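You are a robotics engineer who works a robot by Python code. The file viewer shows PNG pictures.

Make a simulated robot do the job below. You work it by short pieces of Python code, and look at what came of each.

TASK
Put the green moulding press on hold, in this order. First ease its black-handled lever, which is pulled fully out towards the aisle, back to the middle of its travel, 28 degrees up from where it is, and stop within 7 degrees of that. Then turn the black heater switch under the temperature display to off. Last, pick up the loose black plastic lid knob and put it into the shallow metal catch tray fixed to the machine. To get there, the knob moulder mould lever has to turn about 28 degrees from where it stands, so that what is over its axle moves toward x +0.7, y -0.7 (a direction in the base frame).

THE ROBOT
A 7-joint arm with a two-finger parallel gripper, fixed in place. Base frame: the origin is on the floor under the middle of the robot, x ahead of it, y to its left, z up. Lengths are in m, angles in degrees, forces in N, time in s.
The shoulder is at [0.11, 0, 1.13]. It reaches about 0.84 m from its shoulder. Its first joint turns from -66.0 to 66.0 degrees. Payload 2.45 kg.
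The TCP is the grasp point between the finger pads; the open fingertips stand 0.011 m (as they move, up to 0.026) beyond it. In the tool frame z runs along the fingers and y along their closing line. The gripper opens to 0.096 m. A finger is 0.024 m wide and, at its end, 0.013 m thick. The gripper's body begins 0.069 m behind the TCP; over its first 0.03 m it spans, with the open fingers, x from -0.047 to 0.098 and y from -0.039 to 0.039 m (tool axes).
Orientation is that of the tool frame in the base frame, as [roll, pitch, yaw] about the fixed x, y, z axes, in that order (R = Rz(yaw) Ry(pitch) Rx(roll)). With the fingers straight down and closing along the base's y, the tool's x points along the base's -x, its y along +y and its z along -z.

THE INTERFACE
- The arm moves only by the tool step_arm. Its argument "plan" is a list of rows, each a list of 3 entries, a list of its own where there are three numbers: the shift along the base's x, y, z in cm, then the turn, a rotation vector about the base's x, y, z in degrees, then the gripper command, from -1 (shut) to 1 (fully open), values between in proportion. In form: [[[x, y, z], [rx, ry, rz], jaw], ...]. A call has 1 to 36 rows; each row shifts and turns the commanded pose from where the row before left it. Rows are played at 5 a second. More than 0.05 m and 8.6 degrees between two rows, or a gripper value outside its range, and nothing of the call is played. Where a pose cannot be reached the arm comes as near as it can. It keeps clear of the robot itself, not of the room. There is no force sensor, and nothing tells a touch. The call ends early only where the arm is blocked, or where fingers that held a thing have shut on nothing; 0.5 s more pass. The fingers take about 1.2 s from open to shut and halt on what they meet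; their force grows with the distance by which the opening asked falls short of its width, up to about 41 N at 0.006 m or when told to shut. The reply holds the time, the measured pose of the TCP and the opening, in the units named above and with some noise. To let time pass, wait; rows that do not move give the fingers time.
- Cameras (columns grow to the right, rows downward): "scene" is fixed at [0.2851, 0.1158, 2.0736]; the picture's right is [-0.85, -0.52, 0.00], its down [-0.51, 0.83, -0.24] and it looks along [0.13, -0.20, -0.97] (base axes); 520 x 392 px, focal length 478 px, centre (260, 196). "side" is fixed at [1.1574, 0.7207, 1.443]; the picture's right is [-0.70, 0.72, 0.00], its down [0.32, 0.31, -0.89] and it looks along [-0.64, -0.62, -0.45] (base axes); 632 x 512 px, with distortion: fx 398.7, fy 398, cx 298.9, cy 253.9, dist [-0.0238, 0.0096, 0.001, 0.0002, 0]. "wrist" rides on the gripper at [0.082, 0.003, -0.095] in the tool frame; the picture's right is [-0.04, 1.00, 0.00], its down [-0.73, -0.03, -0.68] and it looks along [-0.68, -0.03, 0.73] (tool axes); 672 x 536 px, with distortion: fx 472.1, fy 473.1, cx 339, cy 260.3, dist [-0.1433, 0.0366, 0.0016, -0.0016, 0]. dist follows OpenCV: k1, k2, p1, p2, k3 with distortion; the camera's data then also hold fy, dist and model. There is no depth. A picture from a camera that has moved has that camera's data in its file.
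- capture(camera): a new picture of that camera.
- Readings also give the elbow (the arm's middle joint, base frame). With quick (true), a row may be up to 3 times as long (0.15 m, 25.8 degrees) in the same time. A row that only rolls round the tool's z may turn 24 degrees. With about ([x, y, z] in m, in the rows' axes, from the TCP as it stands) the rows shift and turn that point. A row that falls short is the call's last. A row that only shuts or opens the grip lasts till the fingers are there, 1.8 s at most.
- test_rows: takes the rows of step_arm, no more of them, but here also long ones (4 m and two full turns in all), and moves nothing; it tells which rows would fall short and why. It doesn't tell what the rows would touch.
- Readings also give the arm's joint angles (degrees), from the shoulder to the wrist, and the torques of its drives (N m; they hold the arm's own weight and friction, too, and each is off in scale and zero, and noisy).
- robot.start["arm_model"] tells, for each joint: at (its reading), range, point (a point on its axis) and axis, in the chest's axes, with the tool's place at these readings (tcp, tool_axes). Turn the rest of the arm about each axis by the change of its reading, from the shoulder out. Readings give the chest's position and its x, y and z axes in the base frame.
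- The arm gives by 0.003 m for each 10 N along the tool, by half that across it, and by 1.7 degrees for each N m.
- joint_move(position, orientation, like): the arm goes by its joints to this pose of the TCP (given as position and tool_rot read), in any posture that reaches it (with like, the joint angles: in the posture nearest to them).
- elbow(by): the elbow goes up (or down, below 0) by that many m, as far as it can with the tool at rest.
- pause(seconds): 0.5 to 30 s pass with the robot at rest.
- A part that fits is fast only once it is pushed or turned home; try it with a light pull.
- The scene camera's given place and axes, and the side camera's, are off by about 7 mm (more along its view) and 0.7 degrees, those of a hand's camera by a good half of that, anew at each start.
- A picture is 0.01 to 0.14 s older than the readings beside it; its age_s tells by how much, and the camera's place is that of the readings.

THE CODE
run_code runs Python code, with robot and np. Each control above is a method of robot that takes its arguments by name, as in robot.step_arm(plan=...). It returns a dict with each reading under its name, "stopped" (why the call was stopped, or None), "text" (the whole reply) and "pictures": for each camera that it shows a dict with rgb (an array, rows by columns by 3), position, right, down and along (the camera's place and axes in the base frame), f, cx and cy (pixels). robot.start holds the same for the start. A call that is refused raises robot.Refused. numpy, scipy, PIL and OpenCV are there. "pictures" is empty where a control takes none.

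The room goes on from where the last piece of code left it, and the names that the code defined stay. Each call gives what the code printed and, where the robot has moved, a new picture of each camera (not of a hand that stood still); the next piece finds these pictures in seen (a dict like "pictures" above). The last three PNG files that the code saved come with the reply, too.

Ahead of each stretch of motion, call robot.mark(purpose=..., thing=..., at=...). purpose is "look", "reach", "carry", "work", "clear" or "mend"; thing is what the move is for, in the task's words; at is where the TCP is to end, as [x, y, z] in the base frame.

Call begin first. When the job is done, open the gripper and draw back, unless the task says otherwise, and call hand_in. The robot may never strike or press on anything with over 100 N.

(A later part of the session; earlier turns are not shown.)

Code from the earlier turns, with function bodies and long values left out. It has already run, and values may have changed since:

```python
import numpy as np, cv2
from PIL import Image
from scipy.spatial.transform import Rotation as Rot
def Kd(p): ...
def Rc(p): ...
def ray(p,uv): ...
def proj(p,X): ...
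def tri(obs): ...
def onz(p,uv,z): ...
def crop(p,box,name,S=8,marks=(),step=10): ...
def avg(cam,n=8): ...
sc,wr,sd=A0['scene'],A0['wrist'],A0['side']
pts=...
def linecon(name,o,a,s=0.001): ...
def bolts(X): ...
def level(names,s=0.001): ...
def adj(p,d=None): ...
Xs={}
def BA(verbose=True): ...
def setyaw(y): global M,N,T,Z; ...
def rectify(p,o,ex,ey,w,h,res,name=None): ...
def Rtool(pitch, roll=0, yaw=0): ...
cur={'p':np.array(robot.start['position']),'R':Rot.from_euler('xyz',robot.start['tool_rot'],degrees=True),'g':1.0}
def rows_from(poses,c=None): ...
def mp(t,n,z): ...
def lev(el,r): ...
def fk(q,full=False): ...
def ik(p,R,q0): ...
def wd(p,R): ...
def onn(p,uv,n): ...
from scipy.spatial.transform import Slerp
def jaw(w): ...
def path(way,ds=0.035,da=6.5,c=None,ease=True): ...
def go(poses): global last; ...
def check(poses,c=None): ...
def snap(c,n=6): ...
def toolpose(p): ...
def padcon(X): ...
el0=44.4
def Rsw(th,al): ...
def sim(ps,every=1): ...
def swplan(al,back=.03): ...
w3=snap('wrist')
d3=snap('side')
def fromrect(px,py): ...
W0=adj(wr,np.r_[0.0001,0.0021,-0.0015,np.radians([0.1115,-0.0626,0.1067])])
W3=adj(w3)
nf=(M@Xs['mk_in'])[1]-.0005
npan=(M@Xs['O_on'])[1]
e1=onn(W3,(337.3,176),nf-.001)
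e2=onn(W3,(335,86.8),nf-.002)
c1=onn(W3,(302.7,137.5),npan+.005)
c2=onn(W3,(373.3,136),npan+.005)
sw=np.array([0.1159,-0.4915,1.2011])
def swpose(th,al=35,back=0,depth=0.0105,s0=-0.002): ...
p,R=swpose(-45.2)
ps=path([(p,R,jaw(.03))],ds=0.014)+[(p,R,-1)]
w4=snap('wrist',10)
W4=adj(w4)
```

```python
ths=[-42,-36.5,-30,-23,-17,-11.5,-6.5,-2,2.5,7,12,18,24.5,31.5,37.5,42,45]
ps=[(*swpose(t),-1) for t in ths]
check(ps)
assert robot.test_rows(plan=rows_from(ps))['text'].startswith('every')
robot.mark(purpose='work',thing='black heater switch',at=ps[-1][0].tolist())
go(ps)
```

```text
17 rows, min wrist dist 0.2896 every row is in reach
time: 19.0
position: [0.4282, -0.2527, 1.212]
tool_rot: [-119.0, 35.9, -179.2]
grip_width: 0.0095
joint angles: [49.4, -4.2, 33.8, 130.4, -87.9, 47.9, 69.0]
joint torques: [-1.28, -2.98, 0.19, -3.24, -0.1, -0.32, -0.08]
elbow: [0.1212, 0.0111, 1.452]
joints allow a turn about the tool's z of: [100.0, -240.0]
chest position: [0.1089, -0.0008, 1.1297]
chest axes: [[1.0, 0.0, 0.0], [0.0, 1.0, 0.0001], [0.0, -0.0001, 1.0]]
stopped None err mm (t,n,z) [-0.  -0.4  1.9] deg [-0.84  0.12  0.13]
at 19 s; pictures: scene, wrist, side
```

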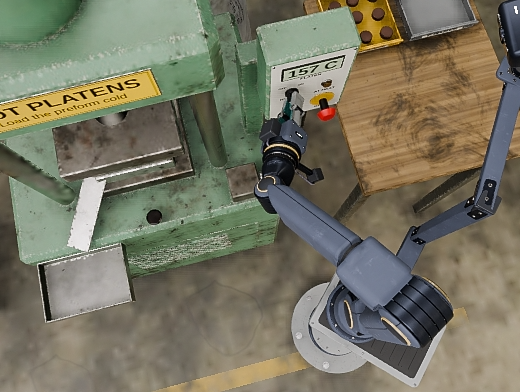

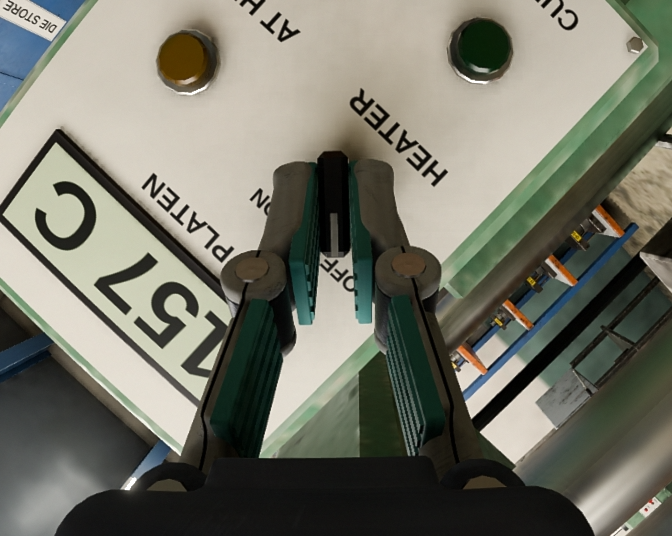

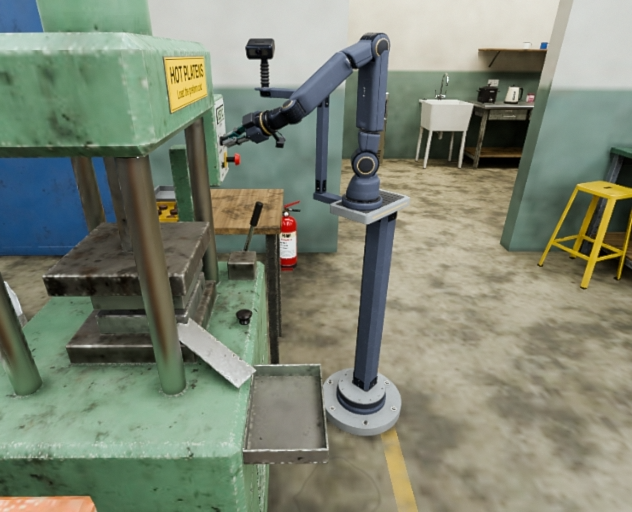

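```python
kn=M@Xs['knob_top'];print(kn,[M@Xs[k] for k in('tray_fr','tray_bl','tray_fl','tray_spot','spot2','spot3','chute_tip')])
Rk=Rtool(68,0,38);zb=0.818
gk=mp(kn[0],kn[1],zb+.022)-Rk.apply([0,0,.011])
prek=gk-Rk.apply([0,0,.075])
pb,Rb=swpose(45,back=.045)
ps=[(cur['p'],cur['R'],jaw(.032))]+path([(pb,Rb,jaw(.034)),(mp(.29,-.405,1.14),Slerp([0,1],Rot.concatenate([Rb,Rk]))(.5),jaw(.05)),(prek,Rk,jaw(.066))],da=7)
Rt=Rtool(68,0,66);gt=mp(.70,-.318,.742+.022)-Rt.apply([0,0,.011])
full=ps+[(gk,Rk,0),(gk+[0,0,.06],Rk,0),(gt+[0,0,.12],Rt,0),(gt,Rt,0)]
check(full);sim(full)
crop(d3,(225,298,262,335),'a.png',22,[proj(adj(d3),mp(kn[0],kn[1],z)) for z in(.818,.828,.838,.848)])
```

```text
[ 0.4874 -0.4285  0.8415] [array([ 0.6007, -0.2398,  0.7755]), array([ 0.827 , -0.3971,  0.7752]), array([ 0.8269, -0.2407,  0.7756]), array([ 0.7748, -0.37  ,  0.7418]), array([ 0.5131, -0.462 ,  0.819 ]), array([ 0.808 , -0.5309,  0.817 ]), array([ 0.6736, -0.3837,  0.8275])]
23 rows, min wrist dist 0.3072 every row is in reach
0 [ 49.  -4.  34. 130. -87.  48.  68.] 0.0 tip [ 0.115 -0.501  1.2  ] wd 0.313
1 [ 48.  -8.  34. 131. -82.  48.  64.] 0.0 tip [ 0.122 -0.483  1.211] wd 0.309
2 [ 46. -11.  35. 131. -77.  50.  62.] 0.0 tip [ 0.131 -0.466  1.218] wd 0.307
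3 [ 44. -12.  35. 130. -71.  49.  57.] 0.0 tip [ 0.146 -0.456  1.215] wd 0.312
4 [ 42. -12.  36. 129. -65.  49.  54.] 0.0 tip [ 0.168 -0.446  1.206] wd 0.318
5 [ 40. -10.  37. 128. -60.  49.  52.] 0.0 tip [ 0.195 -0.437  1.19 ] wd 0.324
6 [ 38.  -7.  39. 126. -57.  49.  53.] 0.0 tip [ 0.226 -0.43   1.169] wd 0.331
7 [ 36.  -2.  41. 124. -55.  49.  55.] 0.0 tip [ 0.257 -0.424  1.146] wd 0.339
8 [ 35.   3.  42. 122. -54.  47.  55.] 0.0 tip [ 0.286 -0.42   1.123] wd 0.348
9 [ 33.   8.  43. 121. -56.  47.  59.] 0.0 tip [ 0.311 -0.419  1.102] wd 0.356
10 [ 31.  13.  43. 119. -58.  46.  62.] 0.0 tip [ 0.335 -0.418  1.079] wd 0.363
11 [ 28.  19.  42. 117. -60.  45.  65.] 0.0 tip [ 0.359 -0.417  1.055] wd 0.371
12 [ 26.  24.  41. 115. -63.  43.  67.] 0.0 tip [ 0.381 -0.416  1.03 ] wd 0.38
13 [ 24.  29.  40. 113. -65.  41.  69.] 0.0 tip [ 0.401 -0.414  1.005] wd 0.388
14 [ 23.  33.  39. 111. -67.  39.  71.] 0.0 tip [ 0.42  -0.413  0.981] wd 0.397
15 [ 21.  38.  38. 109. -69.  37.  72.] 0.0 tip [ 0.436 -0.412  0.957] wd 0.406
16 [ 20.  42.  37. 107. -71.  34.  72.] 0.0 tip [ 0.451 -0.412  0.935] wd 0.414
17 [ 19.  45.  37. 105. -72.  32.  73.] 0.0 tip [ 0.463 -0.411  0.915] wd 0.422
18 [ 19.  48.  36. 103. -73.  31.  73.] 0.0 tip [ 0.473 -0.41   0.897] wd 0.43
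19 [ 15.  60.  30.  94. -80.  28.  76.] 0.0 tip [ 0.49  -0.432  0.828] wd 0.464
20 [ 19.  53.  37.  96. -72.  33.  68.] 0.0 tip [ 0.49  -0.432  0.888] wd 0.457
21 [ -6.  77.  49.  51. -63.  50.  30.] 0.0 tip [ 0.704 -0.32   0.872] wd 0.584
22 [-10.  92.  46.  39. -66.  42.  27.] 0.0 tip [ 0.704 -0.32   0.752] wd 0.603
at 19 s; pictures: scene, wrist, side, a.png
```

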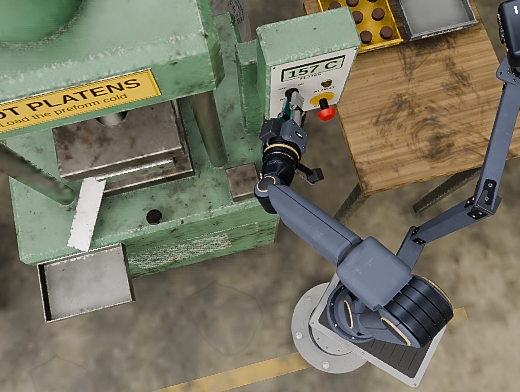

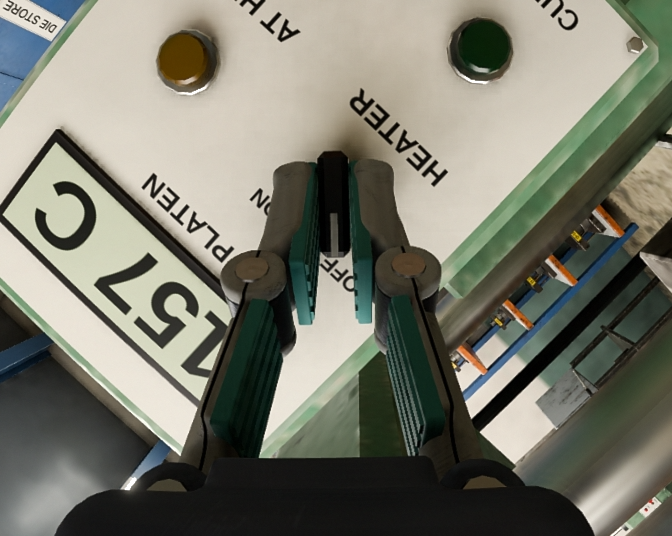

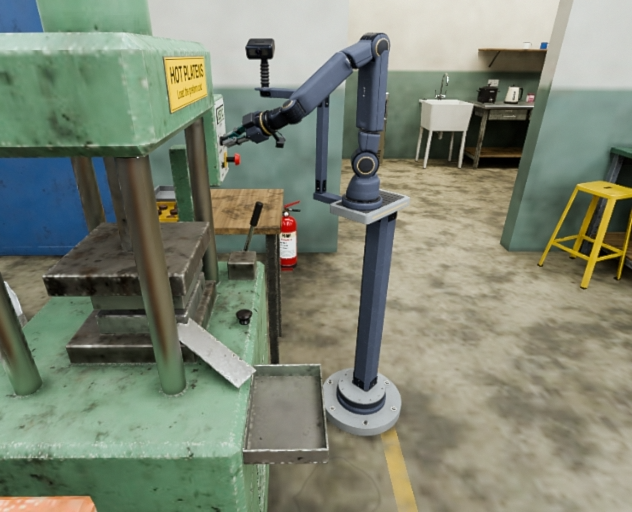

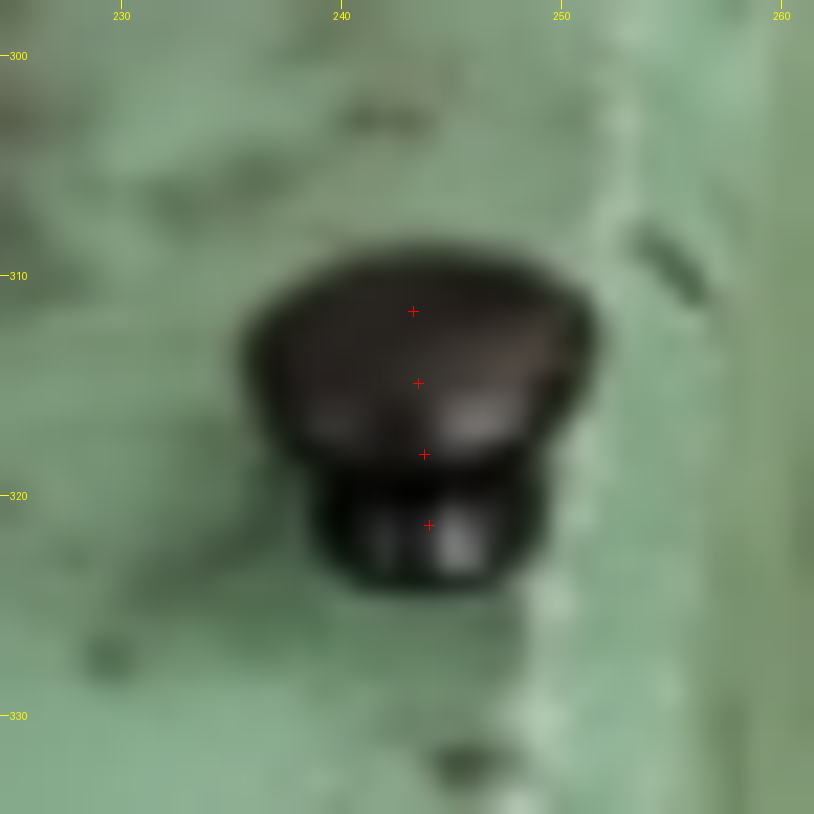

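```python
hand=np.array([[x,y,z] for x in(-.047,0,.05,.098) for y in(-.04,0,.04) for z in(-.069,-.11)]+[[0,y,z] for y in(-.055,0,.055) for z in(-.03,.024)]+[[0,0,-.2166]])
tipL=lev(el0+28,.178)
print('lever clearance',min(np.linalg.norm(p+R.apply(hand)-tipL,axis=1).min() for p,R,g in ps),'min n',[round(((p+R.apply(hand))@N).min(),3) for p,R,g in ps[2:]])
assert min(np.linalg.norm(p+R.apply(hand)-tipL,axis=1).min() for p,R,g in ps)>.05
robot.mark(purpose='clear',thing='black heater switch',at=ps[2][0].tolist())
r=go(ps[:3]);assert r['stopped'] is None and r['grip_width']>.028
w5=snap('wrist',2);Image.fromarray(w5['rgb']).save('a.png')
robot.mark(purpose='reach',thing='loose black plastic lid knob',at=gk.tolist())
go(ps[3:])
```

```text
lever clearance 0.12760396914085612 min n [np.float64(-0.466), np.float64(-0.458), np.float64(-0.452), np.float64(-0.447), np.float64(-0.443), np.float64(-0.441), np.float64(-0.441), np.float64(-0.442), np.float64(-0.442), np.float64(-0.443), np.float64(-0.443), np.float64(-0.444), np.float64(-0.444), np.float64(-0.444), np.float64(-0.444), np.float64(-0.444), np.float64(-0.444)]
time: 20.9
position: [0.4148, -0.2168, 1.2265]
tool_rot: [-120.1, 35.4, -179.6]
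grip_width: 0.0308
joint angles: [46.2, -11.0, 35.1, 131.6, -77.3, 49.1, 62.0]
joint torques: [-0.13, -3.26, -1.05, -5.24, -1.23, 0.45, -0.04]
elbow: [0.0916, 0.0398, 1.4478]
joints allow a turn about the tool's z of: [110.0, -230.0]
chest position: [0.109, -0.0007, 1.1297]
chest axes: [[1.0, 0.0, 0.0], [0.0, 1.0, 0.0], [0.0, 0.0, 1.0]]
stopped None err mm (t,n,z) [-0.2 -0.3 -1.6] deg [ 0.15 -0.15  0.37]
time: 24.8
position: [0.6148, 0.0453, 0.9192]
tool_rot: [180.0, 21.7, 172.8]
grip_width: 0.0673
joint angles: [19.6, 48.9, 36.9, 103.1, -73.5, 31.4, 72.9]
joint torques: [-0.68, -9.42, 1.57, -3.44, -0.35, -0.23, -0.02]
elbow: [0.3575, -0.0739, 1.3242]
joints allow a turn about the tool's z of: [210.0, -250.0]
chest position: [0.109, -0.0007, 1.1297]
chest axes: [[1.0, 0.0, 0.0], [0.0, 1.0, 0.0], [0.0, 0.0, 1.0]]
stopped None err mm (t,n,z) [-0.1  1.2 -0.5] deg [ 0.24  0.18 -0.1 ]
at 25 s; pictures: scene, wrist, side, a.png
```

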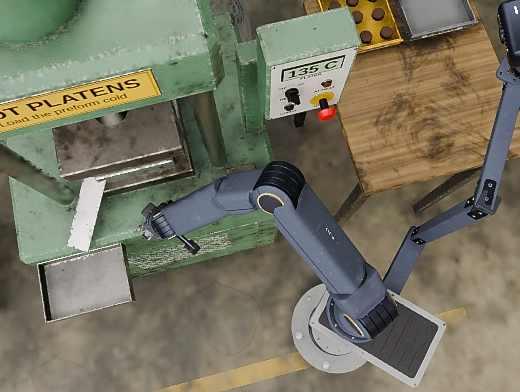

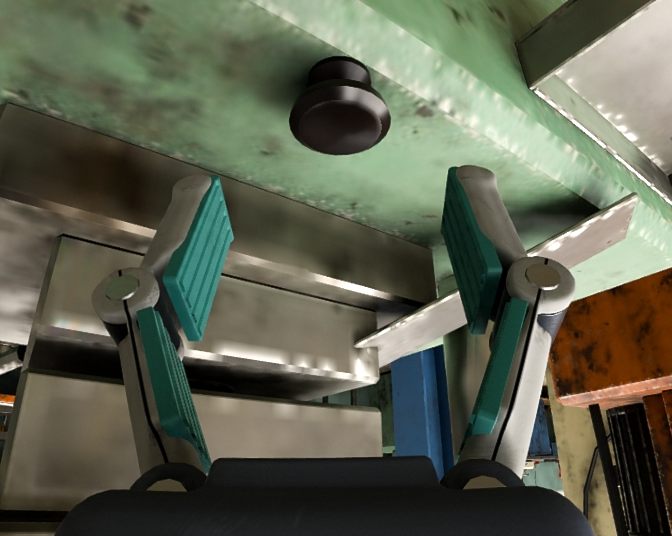

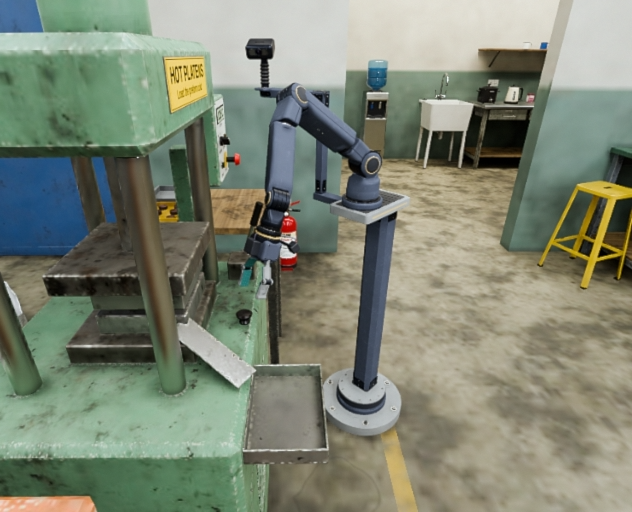

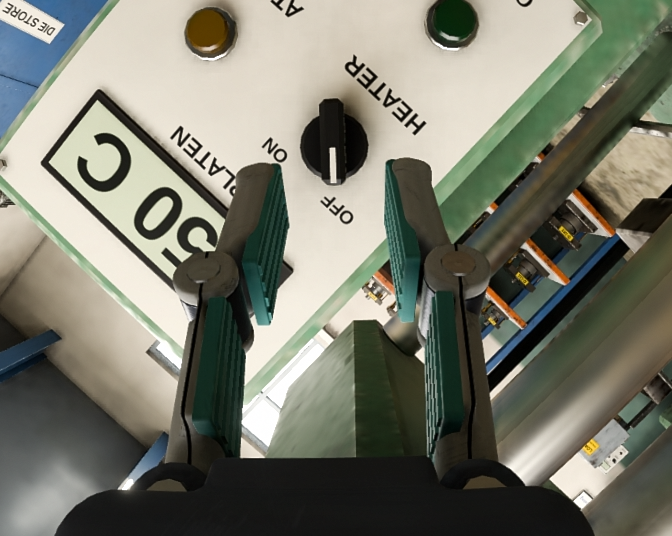

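```python
w6=snap('wrist');W6=adj(w6)
def circ(c,r,n=16): return [mp(c[0]+r*np.cos(a),c[1]+r*np.sin(a),c[2]) for a in np.linspace(0,2*np.pi,n,endpoint=False)]
crop(w6,(270,40,450,200),'a.png',6,list(proj(W6,circ([kn[0],kn[1],.8415],.02)))+list(proj(W6,circ([kn[0],kn[1],.818],.0135)))+[proj(W6,Xs['spot2'])])
print([ (k,proj(W6,Xs[k])) for k in('spot2','chute_tip','chute_tip2','edge_spot')])
crop(w6,(500,20,672,250),'b.png',4,[proj(W6,Xs[k]) for k in('chute_tip','chute_tip2')]+[proj(W6,mp(.6007,-.397,.7754))])
```

```text
[('spot2', array([341.429 , 141.2173])), ('chute_tip', array([638.3331, 188.8822])), ('chute_tip2', array([626.5546, 233.974 ])), ('edge_spot', array([225.508 , -58.5982]))]
at 25 s; pictures: a.png, b.png
```

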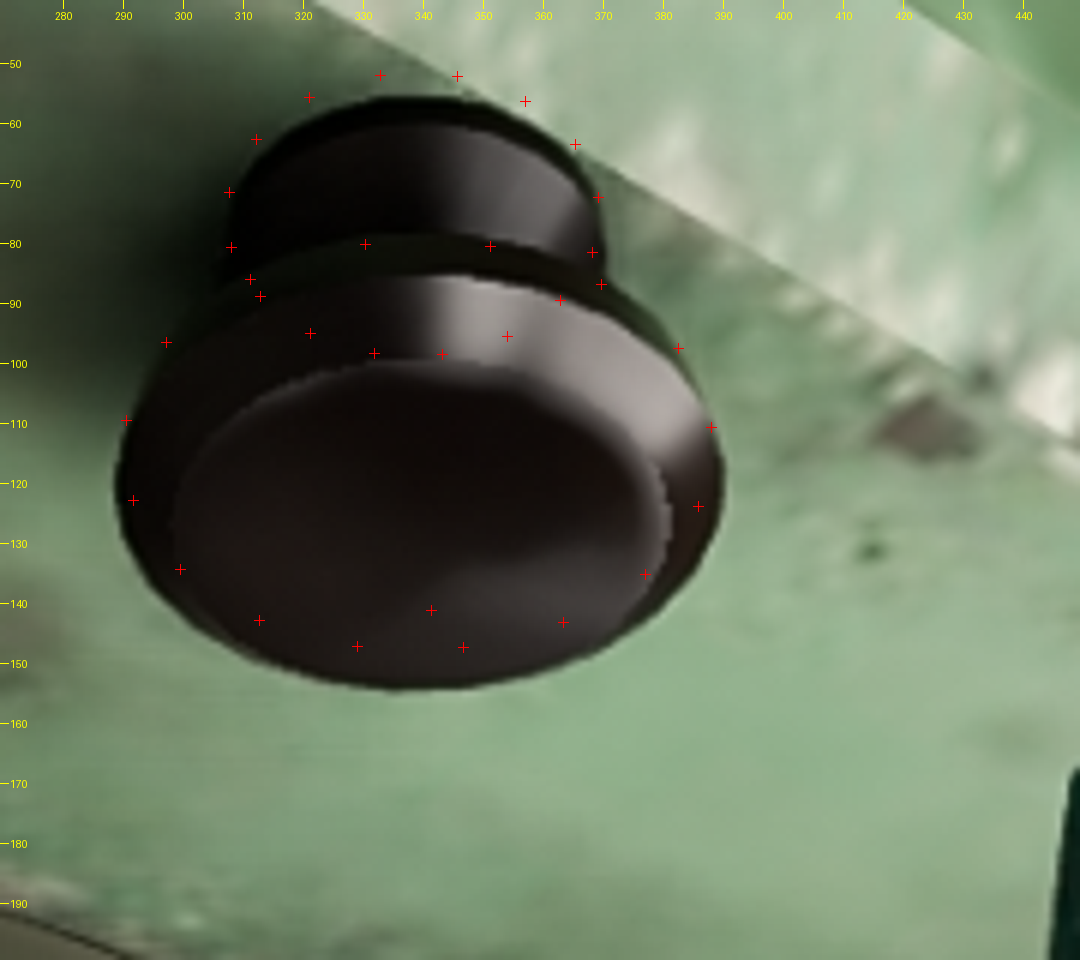

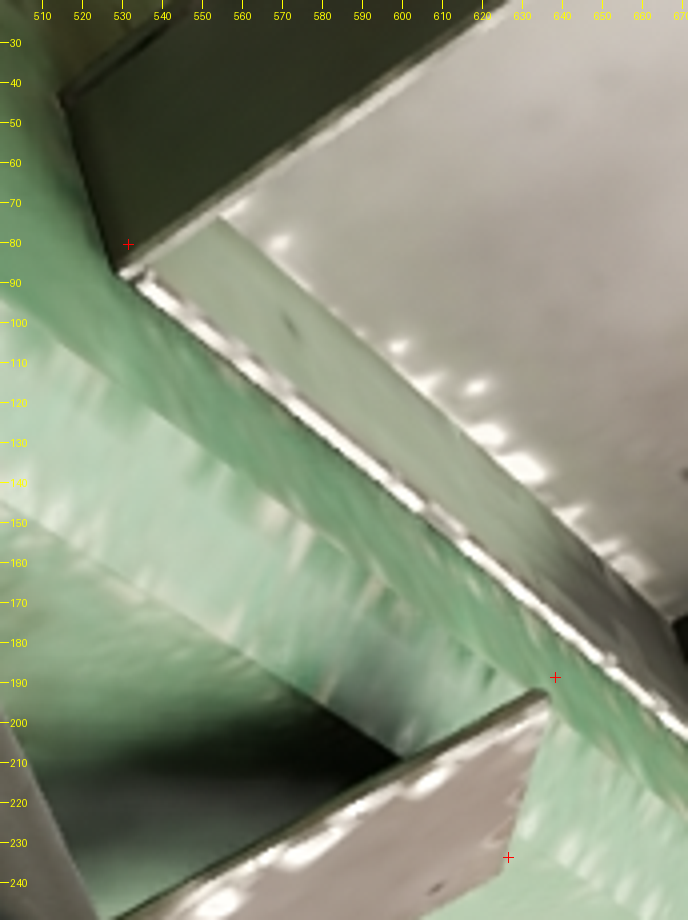

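```python
pts['knob_top'].append((w6,(339.3,120.5)));pts['chute_tip'].append((w6,(637.5,196)));pts['chute_tip2'].append((w6,(625,237.5)))
pts['tray_br']=[(sc,(120.7,242.5)),(w6,(530.5,88))]
pts['tray_spot'].append((w6,(671.5,138)))
pts['spot4']=[(sc,(140,225.5)),(sd,(245.5,332.3)),(w6,(424,111.3))]
BA(False)
for n in ['knob_top','spot2','spot3','spot4','chute_tip','chute_tip2','tray_br','tray_fr','tray_bl','tray_fl','tray_spot']: print(n,M@Xs[n],[tuple(np.round(proj(adj(p),Xs[n])-uv,1).tolist()) for p,uv in pts[n]])
```

```text
scene [ 0.0046 -0.0004  0.0116] [0.0378 0.149  1.2487]
wrist [ 0.0014  0.0002 -0.003 ] [ 0.1938 -0.3754  0.2   ]
side [0.     0.0042 0.0115] [-0.1991  0.4937  0.0612]
cost 29.89107330048648
knob_top [ 0.4882 -0.4297  0.8424] [(-0.0, 0.2), (0.1, 0.1), (-0.1, 0.1)]
spot2 [ 0.5135 -0.4637  0.8202] [(0.0, 0.1), (-0.1, -0.0)]
spot3 [ 0.8081 -0.5335  0.819 ] [(-0.1, -0.2), (0.1, 0.0)]
spot4 [ 0.5323 -0.4217  0.8192] [(-0.3, -0.1), (0.0, -0.1), (-0.0, -0.1)]
chute_tip [ 0.6751 -0.3858  0.8311] [(-0.5, 0.3), (-0.4, -0.4), (-0.0, -0.4)]
chute_tip2 [ 0.7248 -0.4166  0.8304] [(-0.2, -0.1), (0.1, -0.1), (-0.1, -0.1)]
tray_br [ 0.5985 -0.3978  0.7823] [(0.0, -0.1), (0.0, -0.0)]
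tray_fr [ 0.6017 -0.2414  0.7768] [(-0.0, -0.5), (0.3, -0.1), (0.2, 0.1)]
tray_bl [ 0.8274 -0.3996  0.7766] [(-0.1, 0.1), (-0.9, 0.5), (0.2, -0.1)]
tray_fl [ 0.8279 -0.243   0.777 ] [(0.2, 0.4), (-0.3, 0.1)]
tray_spot [ 0.7755 -0.3729  0.7436] [(0.0, -0.2), (-0.4, 1.0), (-0.3, -0.0), (0.7, -0.5)]
at 25 s; pictures: none, as the robot has not moved
```

```python
kn=M@Xs['knob_top']
gk=mp(*kn)-Rk.apply([0,0,.010])
ps=path([(gk,Rk,jaw(.06))],ds=0.02)+[(gk,Rk,-1)]
check(ps)
robot.mark(purpose='reach',thing='loose black plastic lid knob',at=gk.tolist())
go(ps)
```

```text
6 rows, min wrist dist 0.4349 every row is in reach
time: 27.7
position: [0.6469, 0.0418, 0.8507]
tool_rot: [-179.8, 22.1, 172.9]
grip_width: 0.0399
joint angles: [14.5, 60.0, 30.2, 93.5, -79.1, 27.8, 75.5]
joint torques: [-0.2, -10.84, 1.56, -3.07, -0.36, -0.21, -0.01]
elbow: [0.3927, -0.0578, 1.2716]
joints allow a turn about the tool's z of: [210.0, -250.0]
chest position: [0.109, -0.0007, 1.1297]
chest axes: [[1.0, 0.0, 0.0], [0.0, 1.0, 0.0], [0.0, 0.0, 1.0]]
stopped None err mm (t,n,z) [ 1.9 -0.3 -1. ] deg [-0.19  0.08 -0.08]
at 28 s; pictures: scene, wrist, side
```

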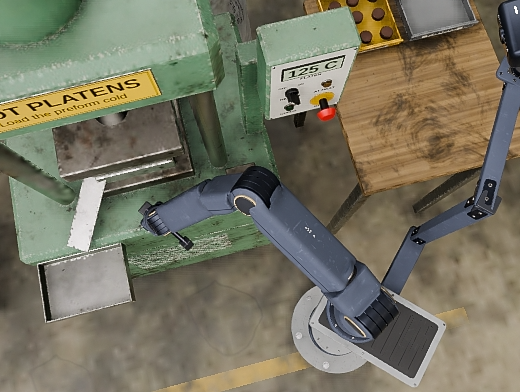

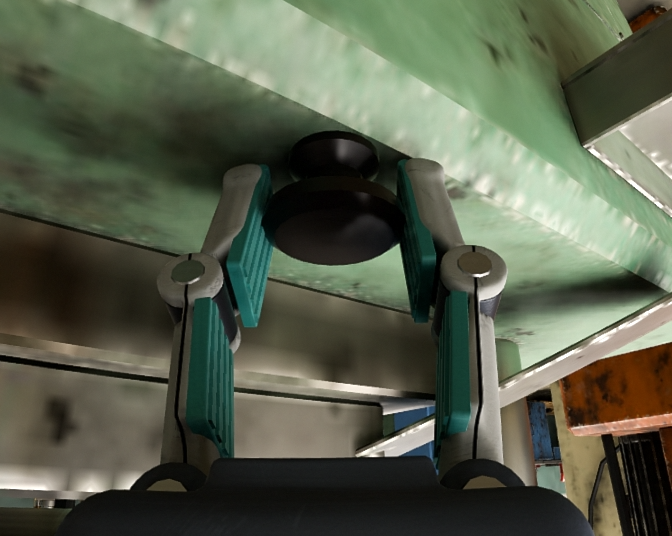

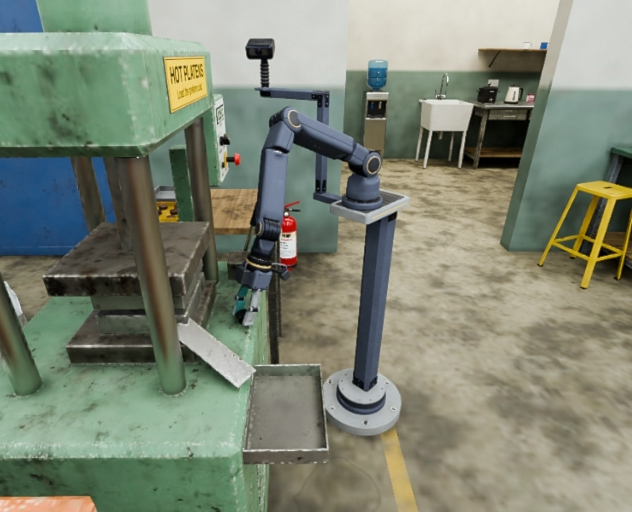

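```python
w7=snap('wrist',3)
Rt=Rtool(68,0,62);zf=.744
def tray(h): return mp(.695,-.312,zf+.0234+h)-Rt.apply([0,0,.010])
ps=path([(gk+mp(.008,.012,.04),Rtool(68,0,40),-1),(mp(.59,-.335,.897),Rtool(68,0,52),-1),(tray(.085)+mp(-.012,0,0),Rtool(68,0,61),-1),(tray(.025),Rt,-1)],ds=0.03)
check(ps+[(tray(0),Rt,-1)])
assert robot.test_rows(plan=rows_from(ps+[(tray(0),Rt,-1)]))['text'].startswith('every')
robot.mark(purpose='carry',thing='loose black plastic lid knob',at=tray(0).tolist())
go(ps)
```

```text
15 rows, min wrist dist 0.4585 every row is in reach
time: 31.0
position: [0.7089, 0.2657, 0.803]
tool_rot: [180.0, 21.8, -163.2]
grip_width: 0.0399
joint angles: [-9.2, 85.9, 43.3, 47.6, -66.6, 42.2, 37.4]
joint torques: [-0.37, -13.46, 1.66, -3.21, -0.37, -0.59, -0.01]
elbow: [0.4275, 0.0719, 1.1308]
joints allow a turn about the tool's z of: [140.0, -210.0]
chest position: [0.109, -0.0007, 1.1297]
chest axes: [[1.0, 0.0, 0.0], [0.0, 1.0, 0.0], [0.0, 0.0, 1.0]]
stopped None err mm (t,n,z) [-2.  -1.9  1.3] deg [ 0.09  0.18 -0.1 ]
at 31 s; pictures: scene, wrist, side
```

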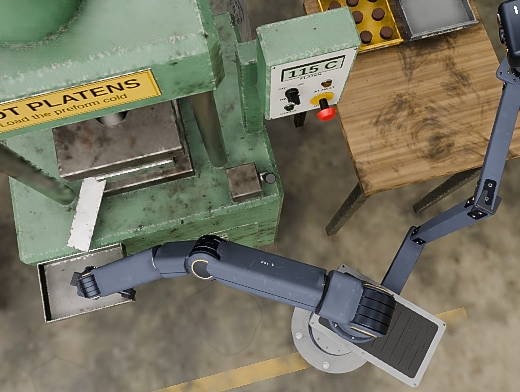

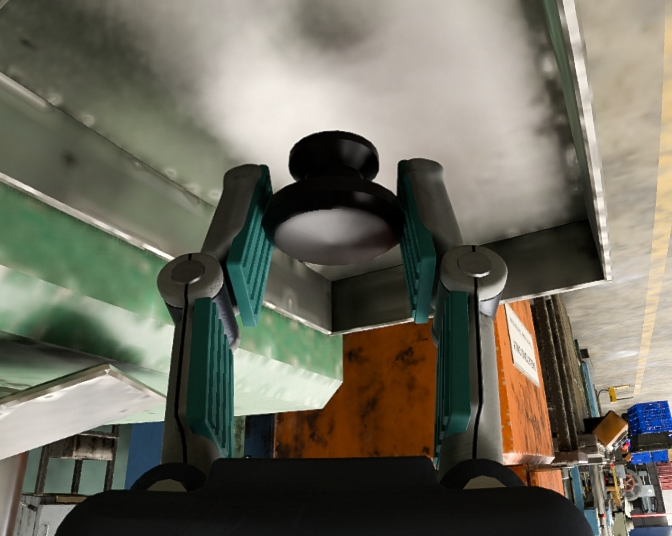

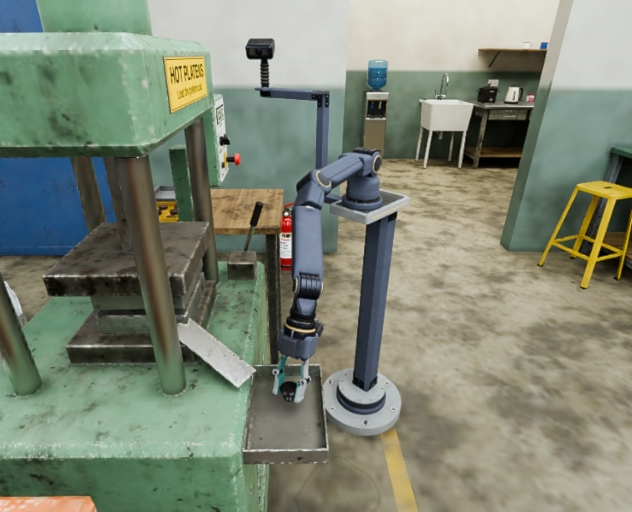

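```python
w8=snap('wrist');W8=adj(w8)
mk=[proj(W8,Xs['tray_bl']),proj(W8,Xs['tray_fl']),proj(W8,mp(.826,-.398,.744)),proj(W8,mp(.826,-.2445,.744))]
print(mk)
crop(w8,(290,200,630,350),'a.png',4,mk,20)
def ont(p,uv,t):
    o,v=ray(p,uv);return M@(o+v*(t-o@T)/(v@T))
for uv in[(331.5,334),(331.5,281),(608,279),(586,220)]: print(ont(W8,uv,.826))
```

```text
[array([327.9512, 331.362 ]), array([606.9641, 276.1871]), array([328.6021, 280.5496]), array([587.2163, 215.4423])]
[ 0.826  -0.3962  0.7791]
[ 0.826  -0.3959  0.7448]
[ 0.826  -0.243   0.7792]
[ 0.826  -0.2456  0.7463]
at 31 s; pictures: a.png
```

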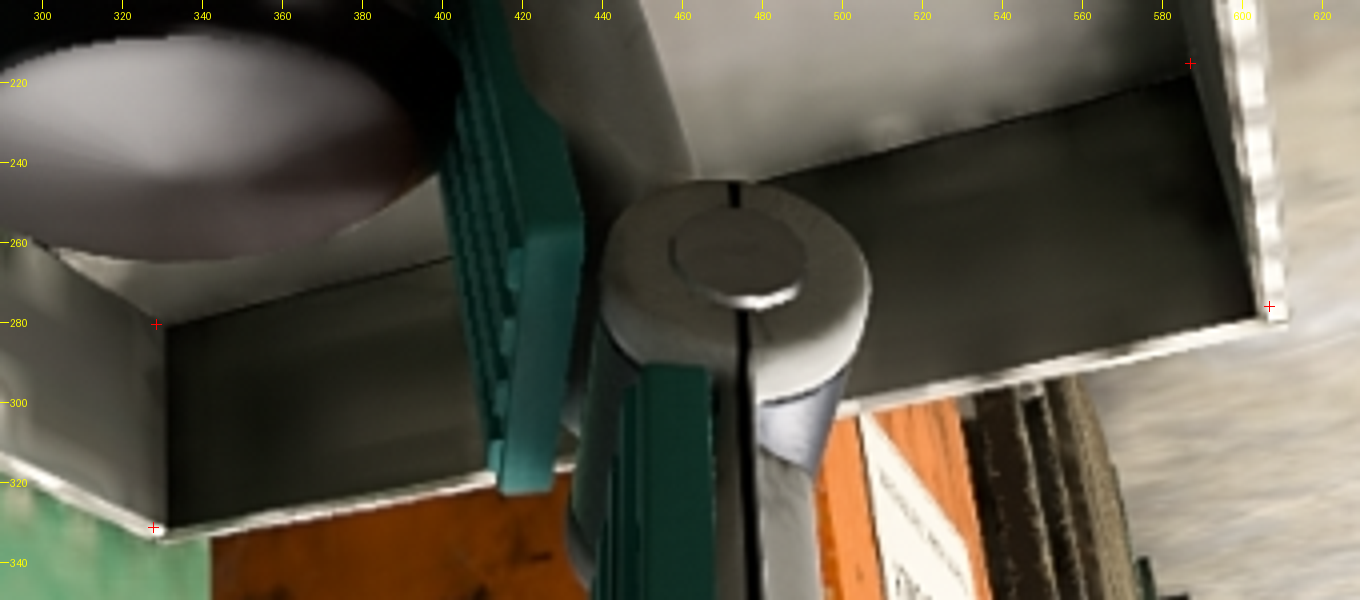

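```python
ps=[(tray(h),Rt,-1) for h in(.015,.007,.002,-.0005)]
robot.mark(purpose='carry',thing='loose black plastic lid knob',at=ps[-1][0].tolist())
r=go(ps);assert r['stopped'] is None
Image.fromarray(snap('wrist',2)['rgb']).save('a.png')
p=cur['p'];end=p+mp(-.075,.035,.15)
ps=[(p,Rt,jaw(.06))]+path([(p+mp(-.012,.006,.045),Rt,jaw(.064)),(end,Rt,1)],ds=0.035)
check(ps)
assert robot.test_rows(plan=rows_from(ps))['text'].startswith('every')
robot.mark(purpose='clear',thing='loose black plastic lid knob',at=end.tolist())
go(ps)
```

```text
time: 32.1
position: [0.71, 0.2691, 0.7761]
tool_rot: [-180.0, 22.0, -163.3]
grip_width: 0.0399
joint angles: [-10.0, 90.2, 45.0, 43.8, -69.3, 41.8, 37.0]
joint torques: [-0.29, -13.28, 1.57, -2.72, -0.26, -0.52, -0.01]
elbow: [0.4237, 0.0745, 1.1096]
joints allow a turn about the tool's z of: [140.0, -210.0]
chest position: [0.109, -0.0007, 1.1297]
chest axes: [[1.0, 0.0, 0.0], [0.0, 1.0, 0.0], [0.0, 0.0, 1.0]]
stopped None err mm (t,n,z) [ 1.2 -0.3 -0.1] deg [-0.  -0.  -0.2]
7 rows, min wrist dist 0.4948 every row is in reach
time: 34.6
position: [0.6312, 0.2399, 0.9258]
tool_rot: [179.9, 22.1, -163.1]
grip_width: 0.0957
joint angles: [1.7, 59.3, 45.3, 85.6, -69.7, 40.6, 55.5]
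joint torques: [-0.53, -11.28, 2.4, -3.17, -0.37, -0.44, -0.03]
elbow: [0.3999, 0.0112, 1.2787]
joints allow a turn about the tool's z of: [210.0, -230.0]
chest position: [0.109, -0.0007, 1.1297]
chest axes: [[1.0, 0.0, 0.0], [0.0, 1.0, 0.0], [0.0, 0.0, 1.0]]
stopped None err mm (t,n,z) [-0.2 -0.4 -0.4] deg [ 0.03 -0.13  0.04]
at 35 s; pictures: scene, wrist, side, a.png
```

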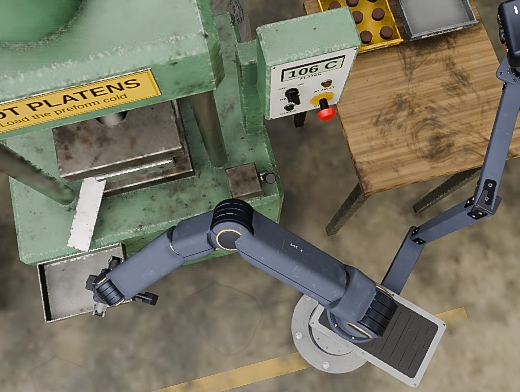

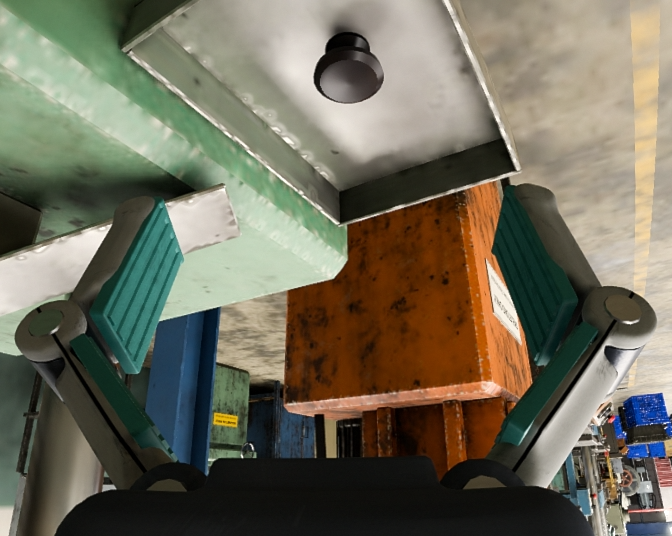

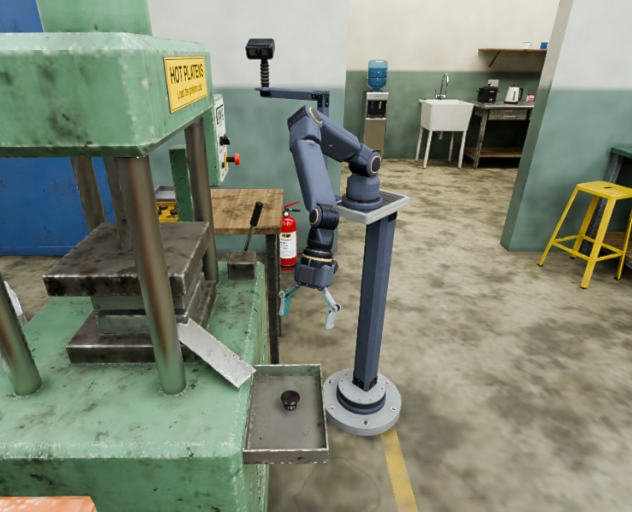

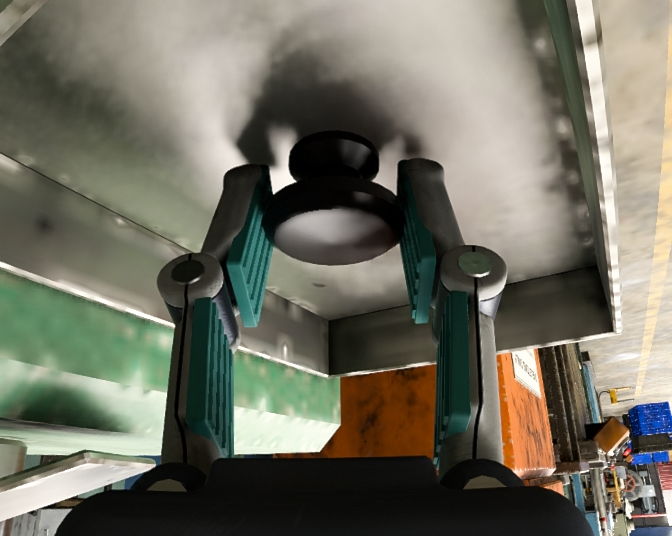

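```python
d9=snap('side');s9=snap('scene')
crop(d9,(215,185,295,270),'a.png',8,[proj(adj(d9),lev(e,.178)) for e in(el0,el0+21,el0+28,el0+35)])
crop(s9,(225,40,365,225),'b.png',5,[proj(adj(s9),lev(e,.178)) for e in(el0,el0+21,el0+28,el0+35)])
```

```text
at 35 s; pictures: a.png, b.png
```

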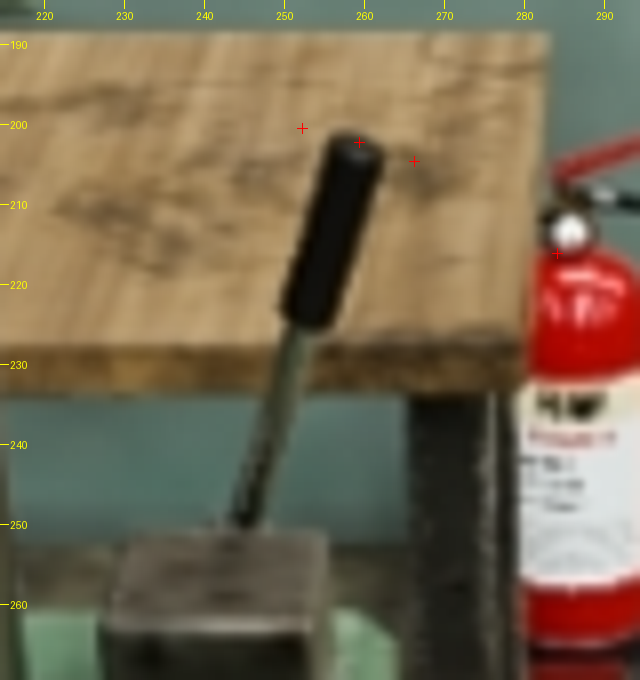

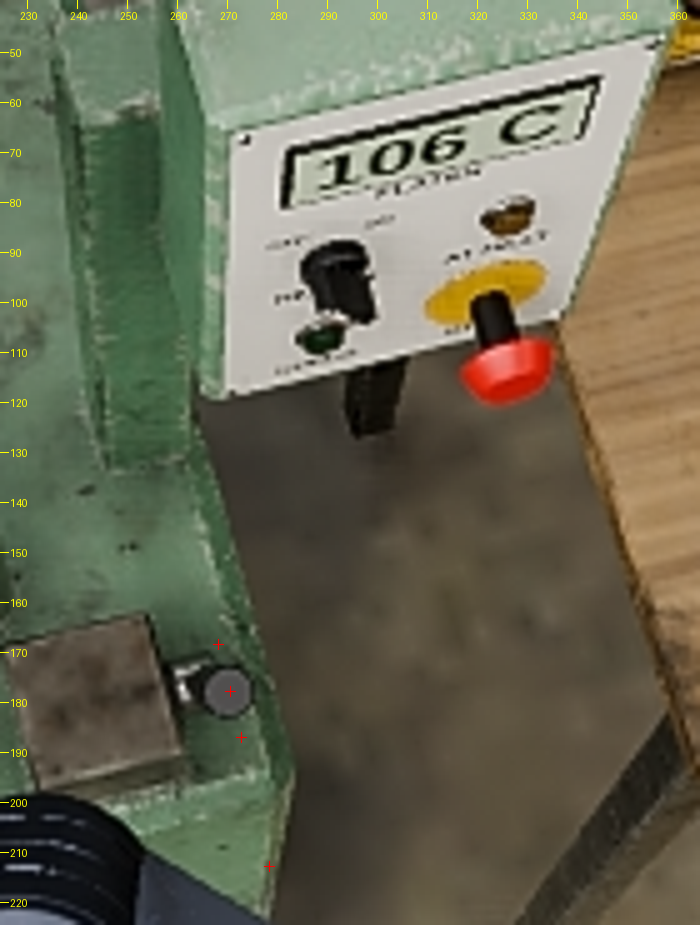

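Request:
hand_in()

```text
Handed in.
```

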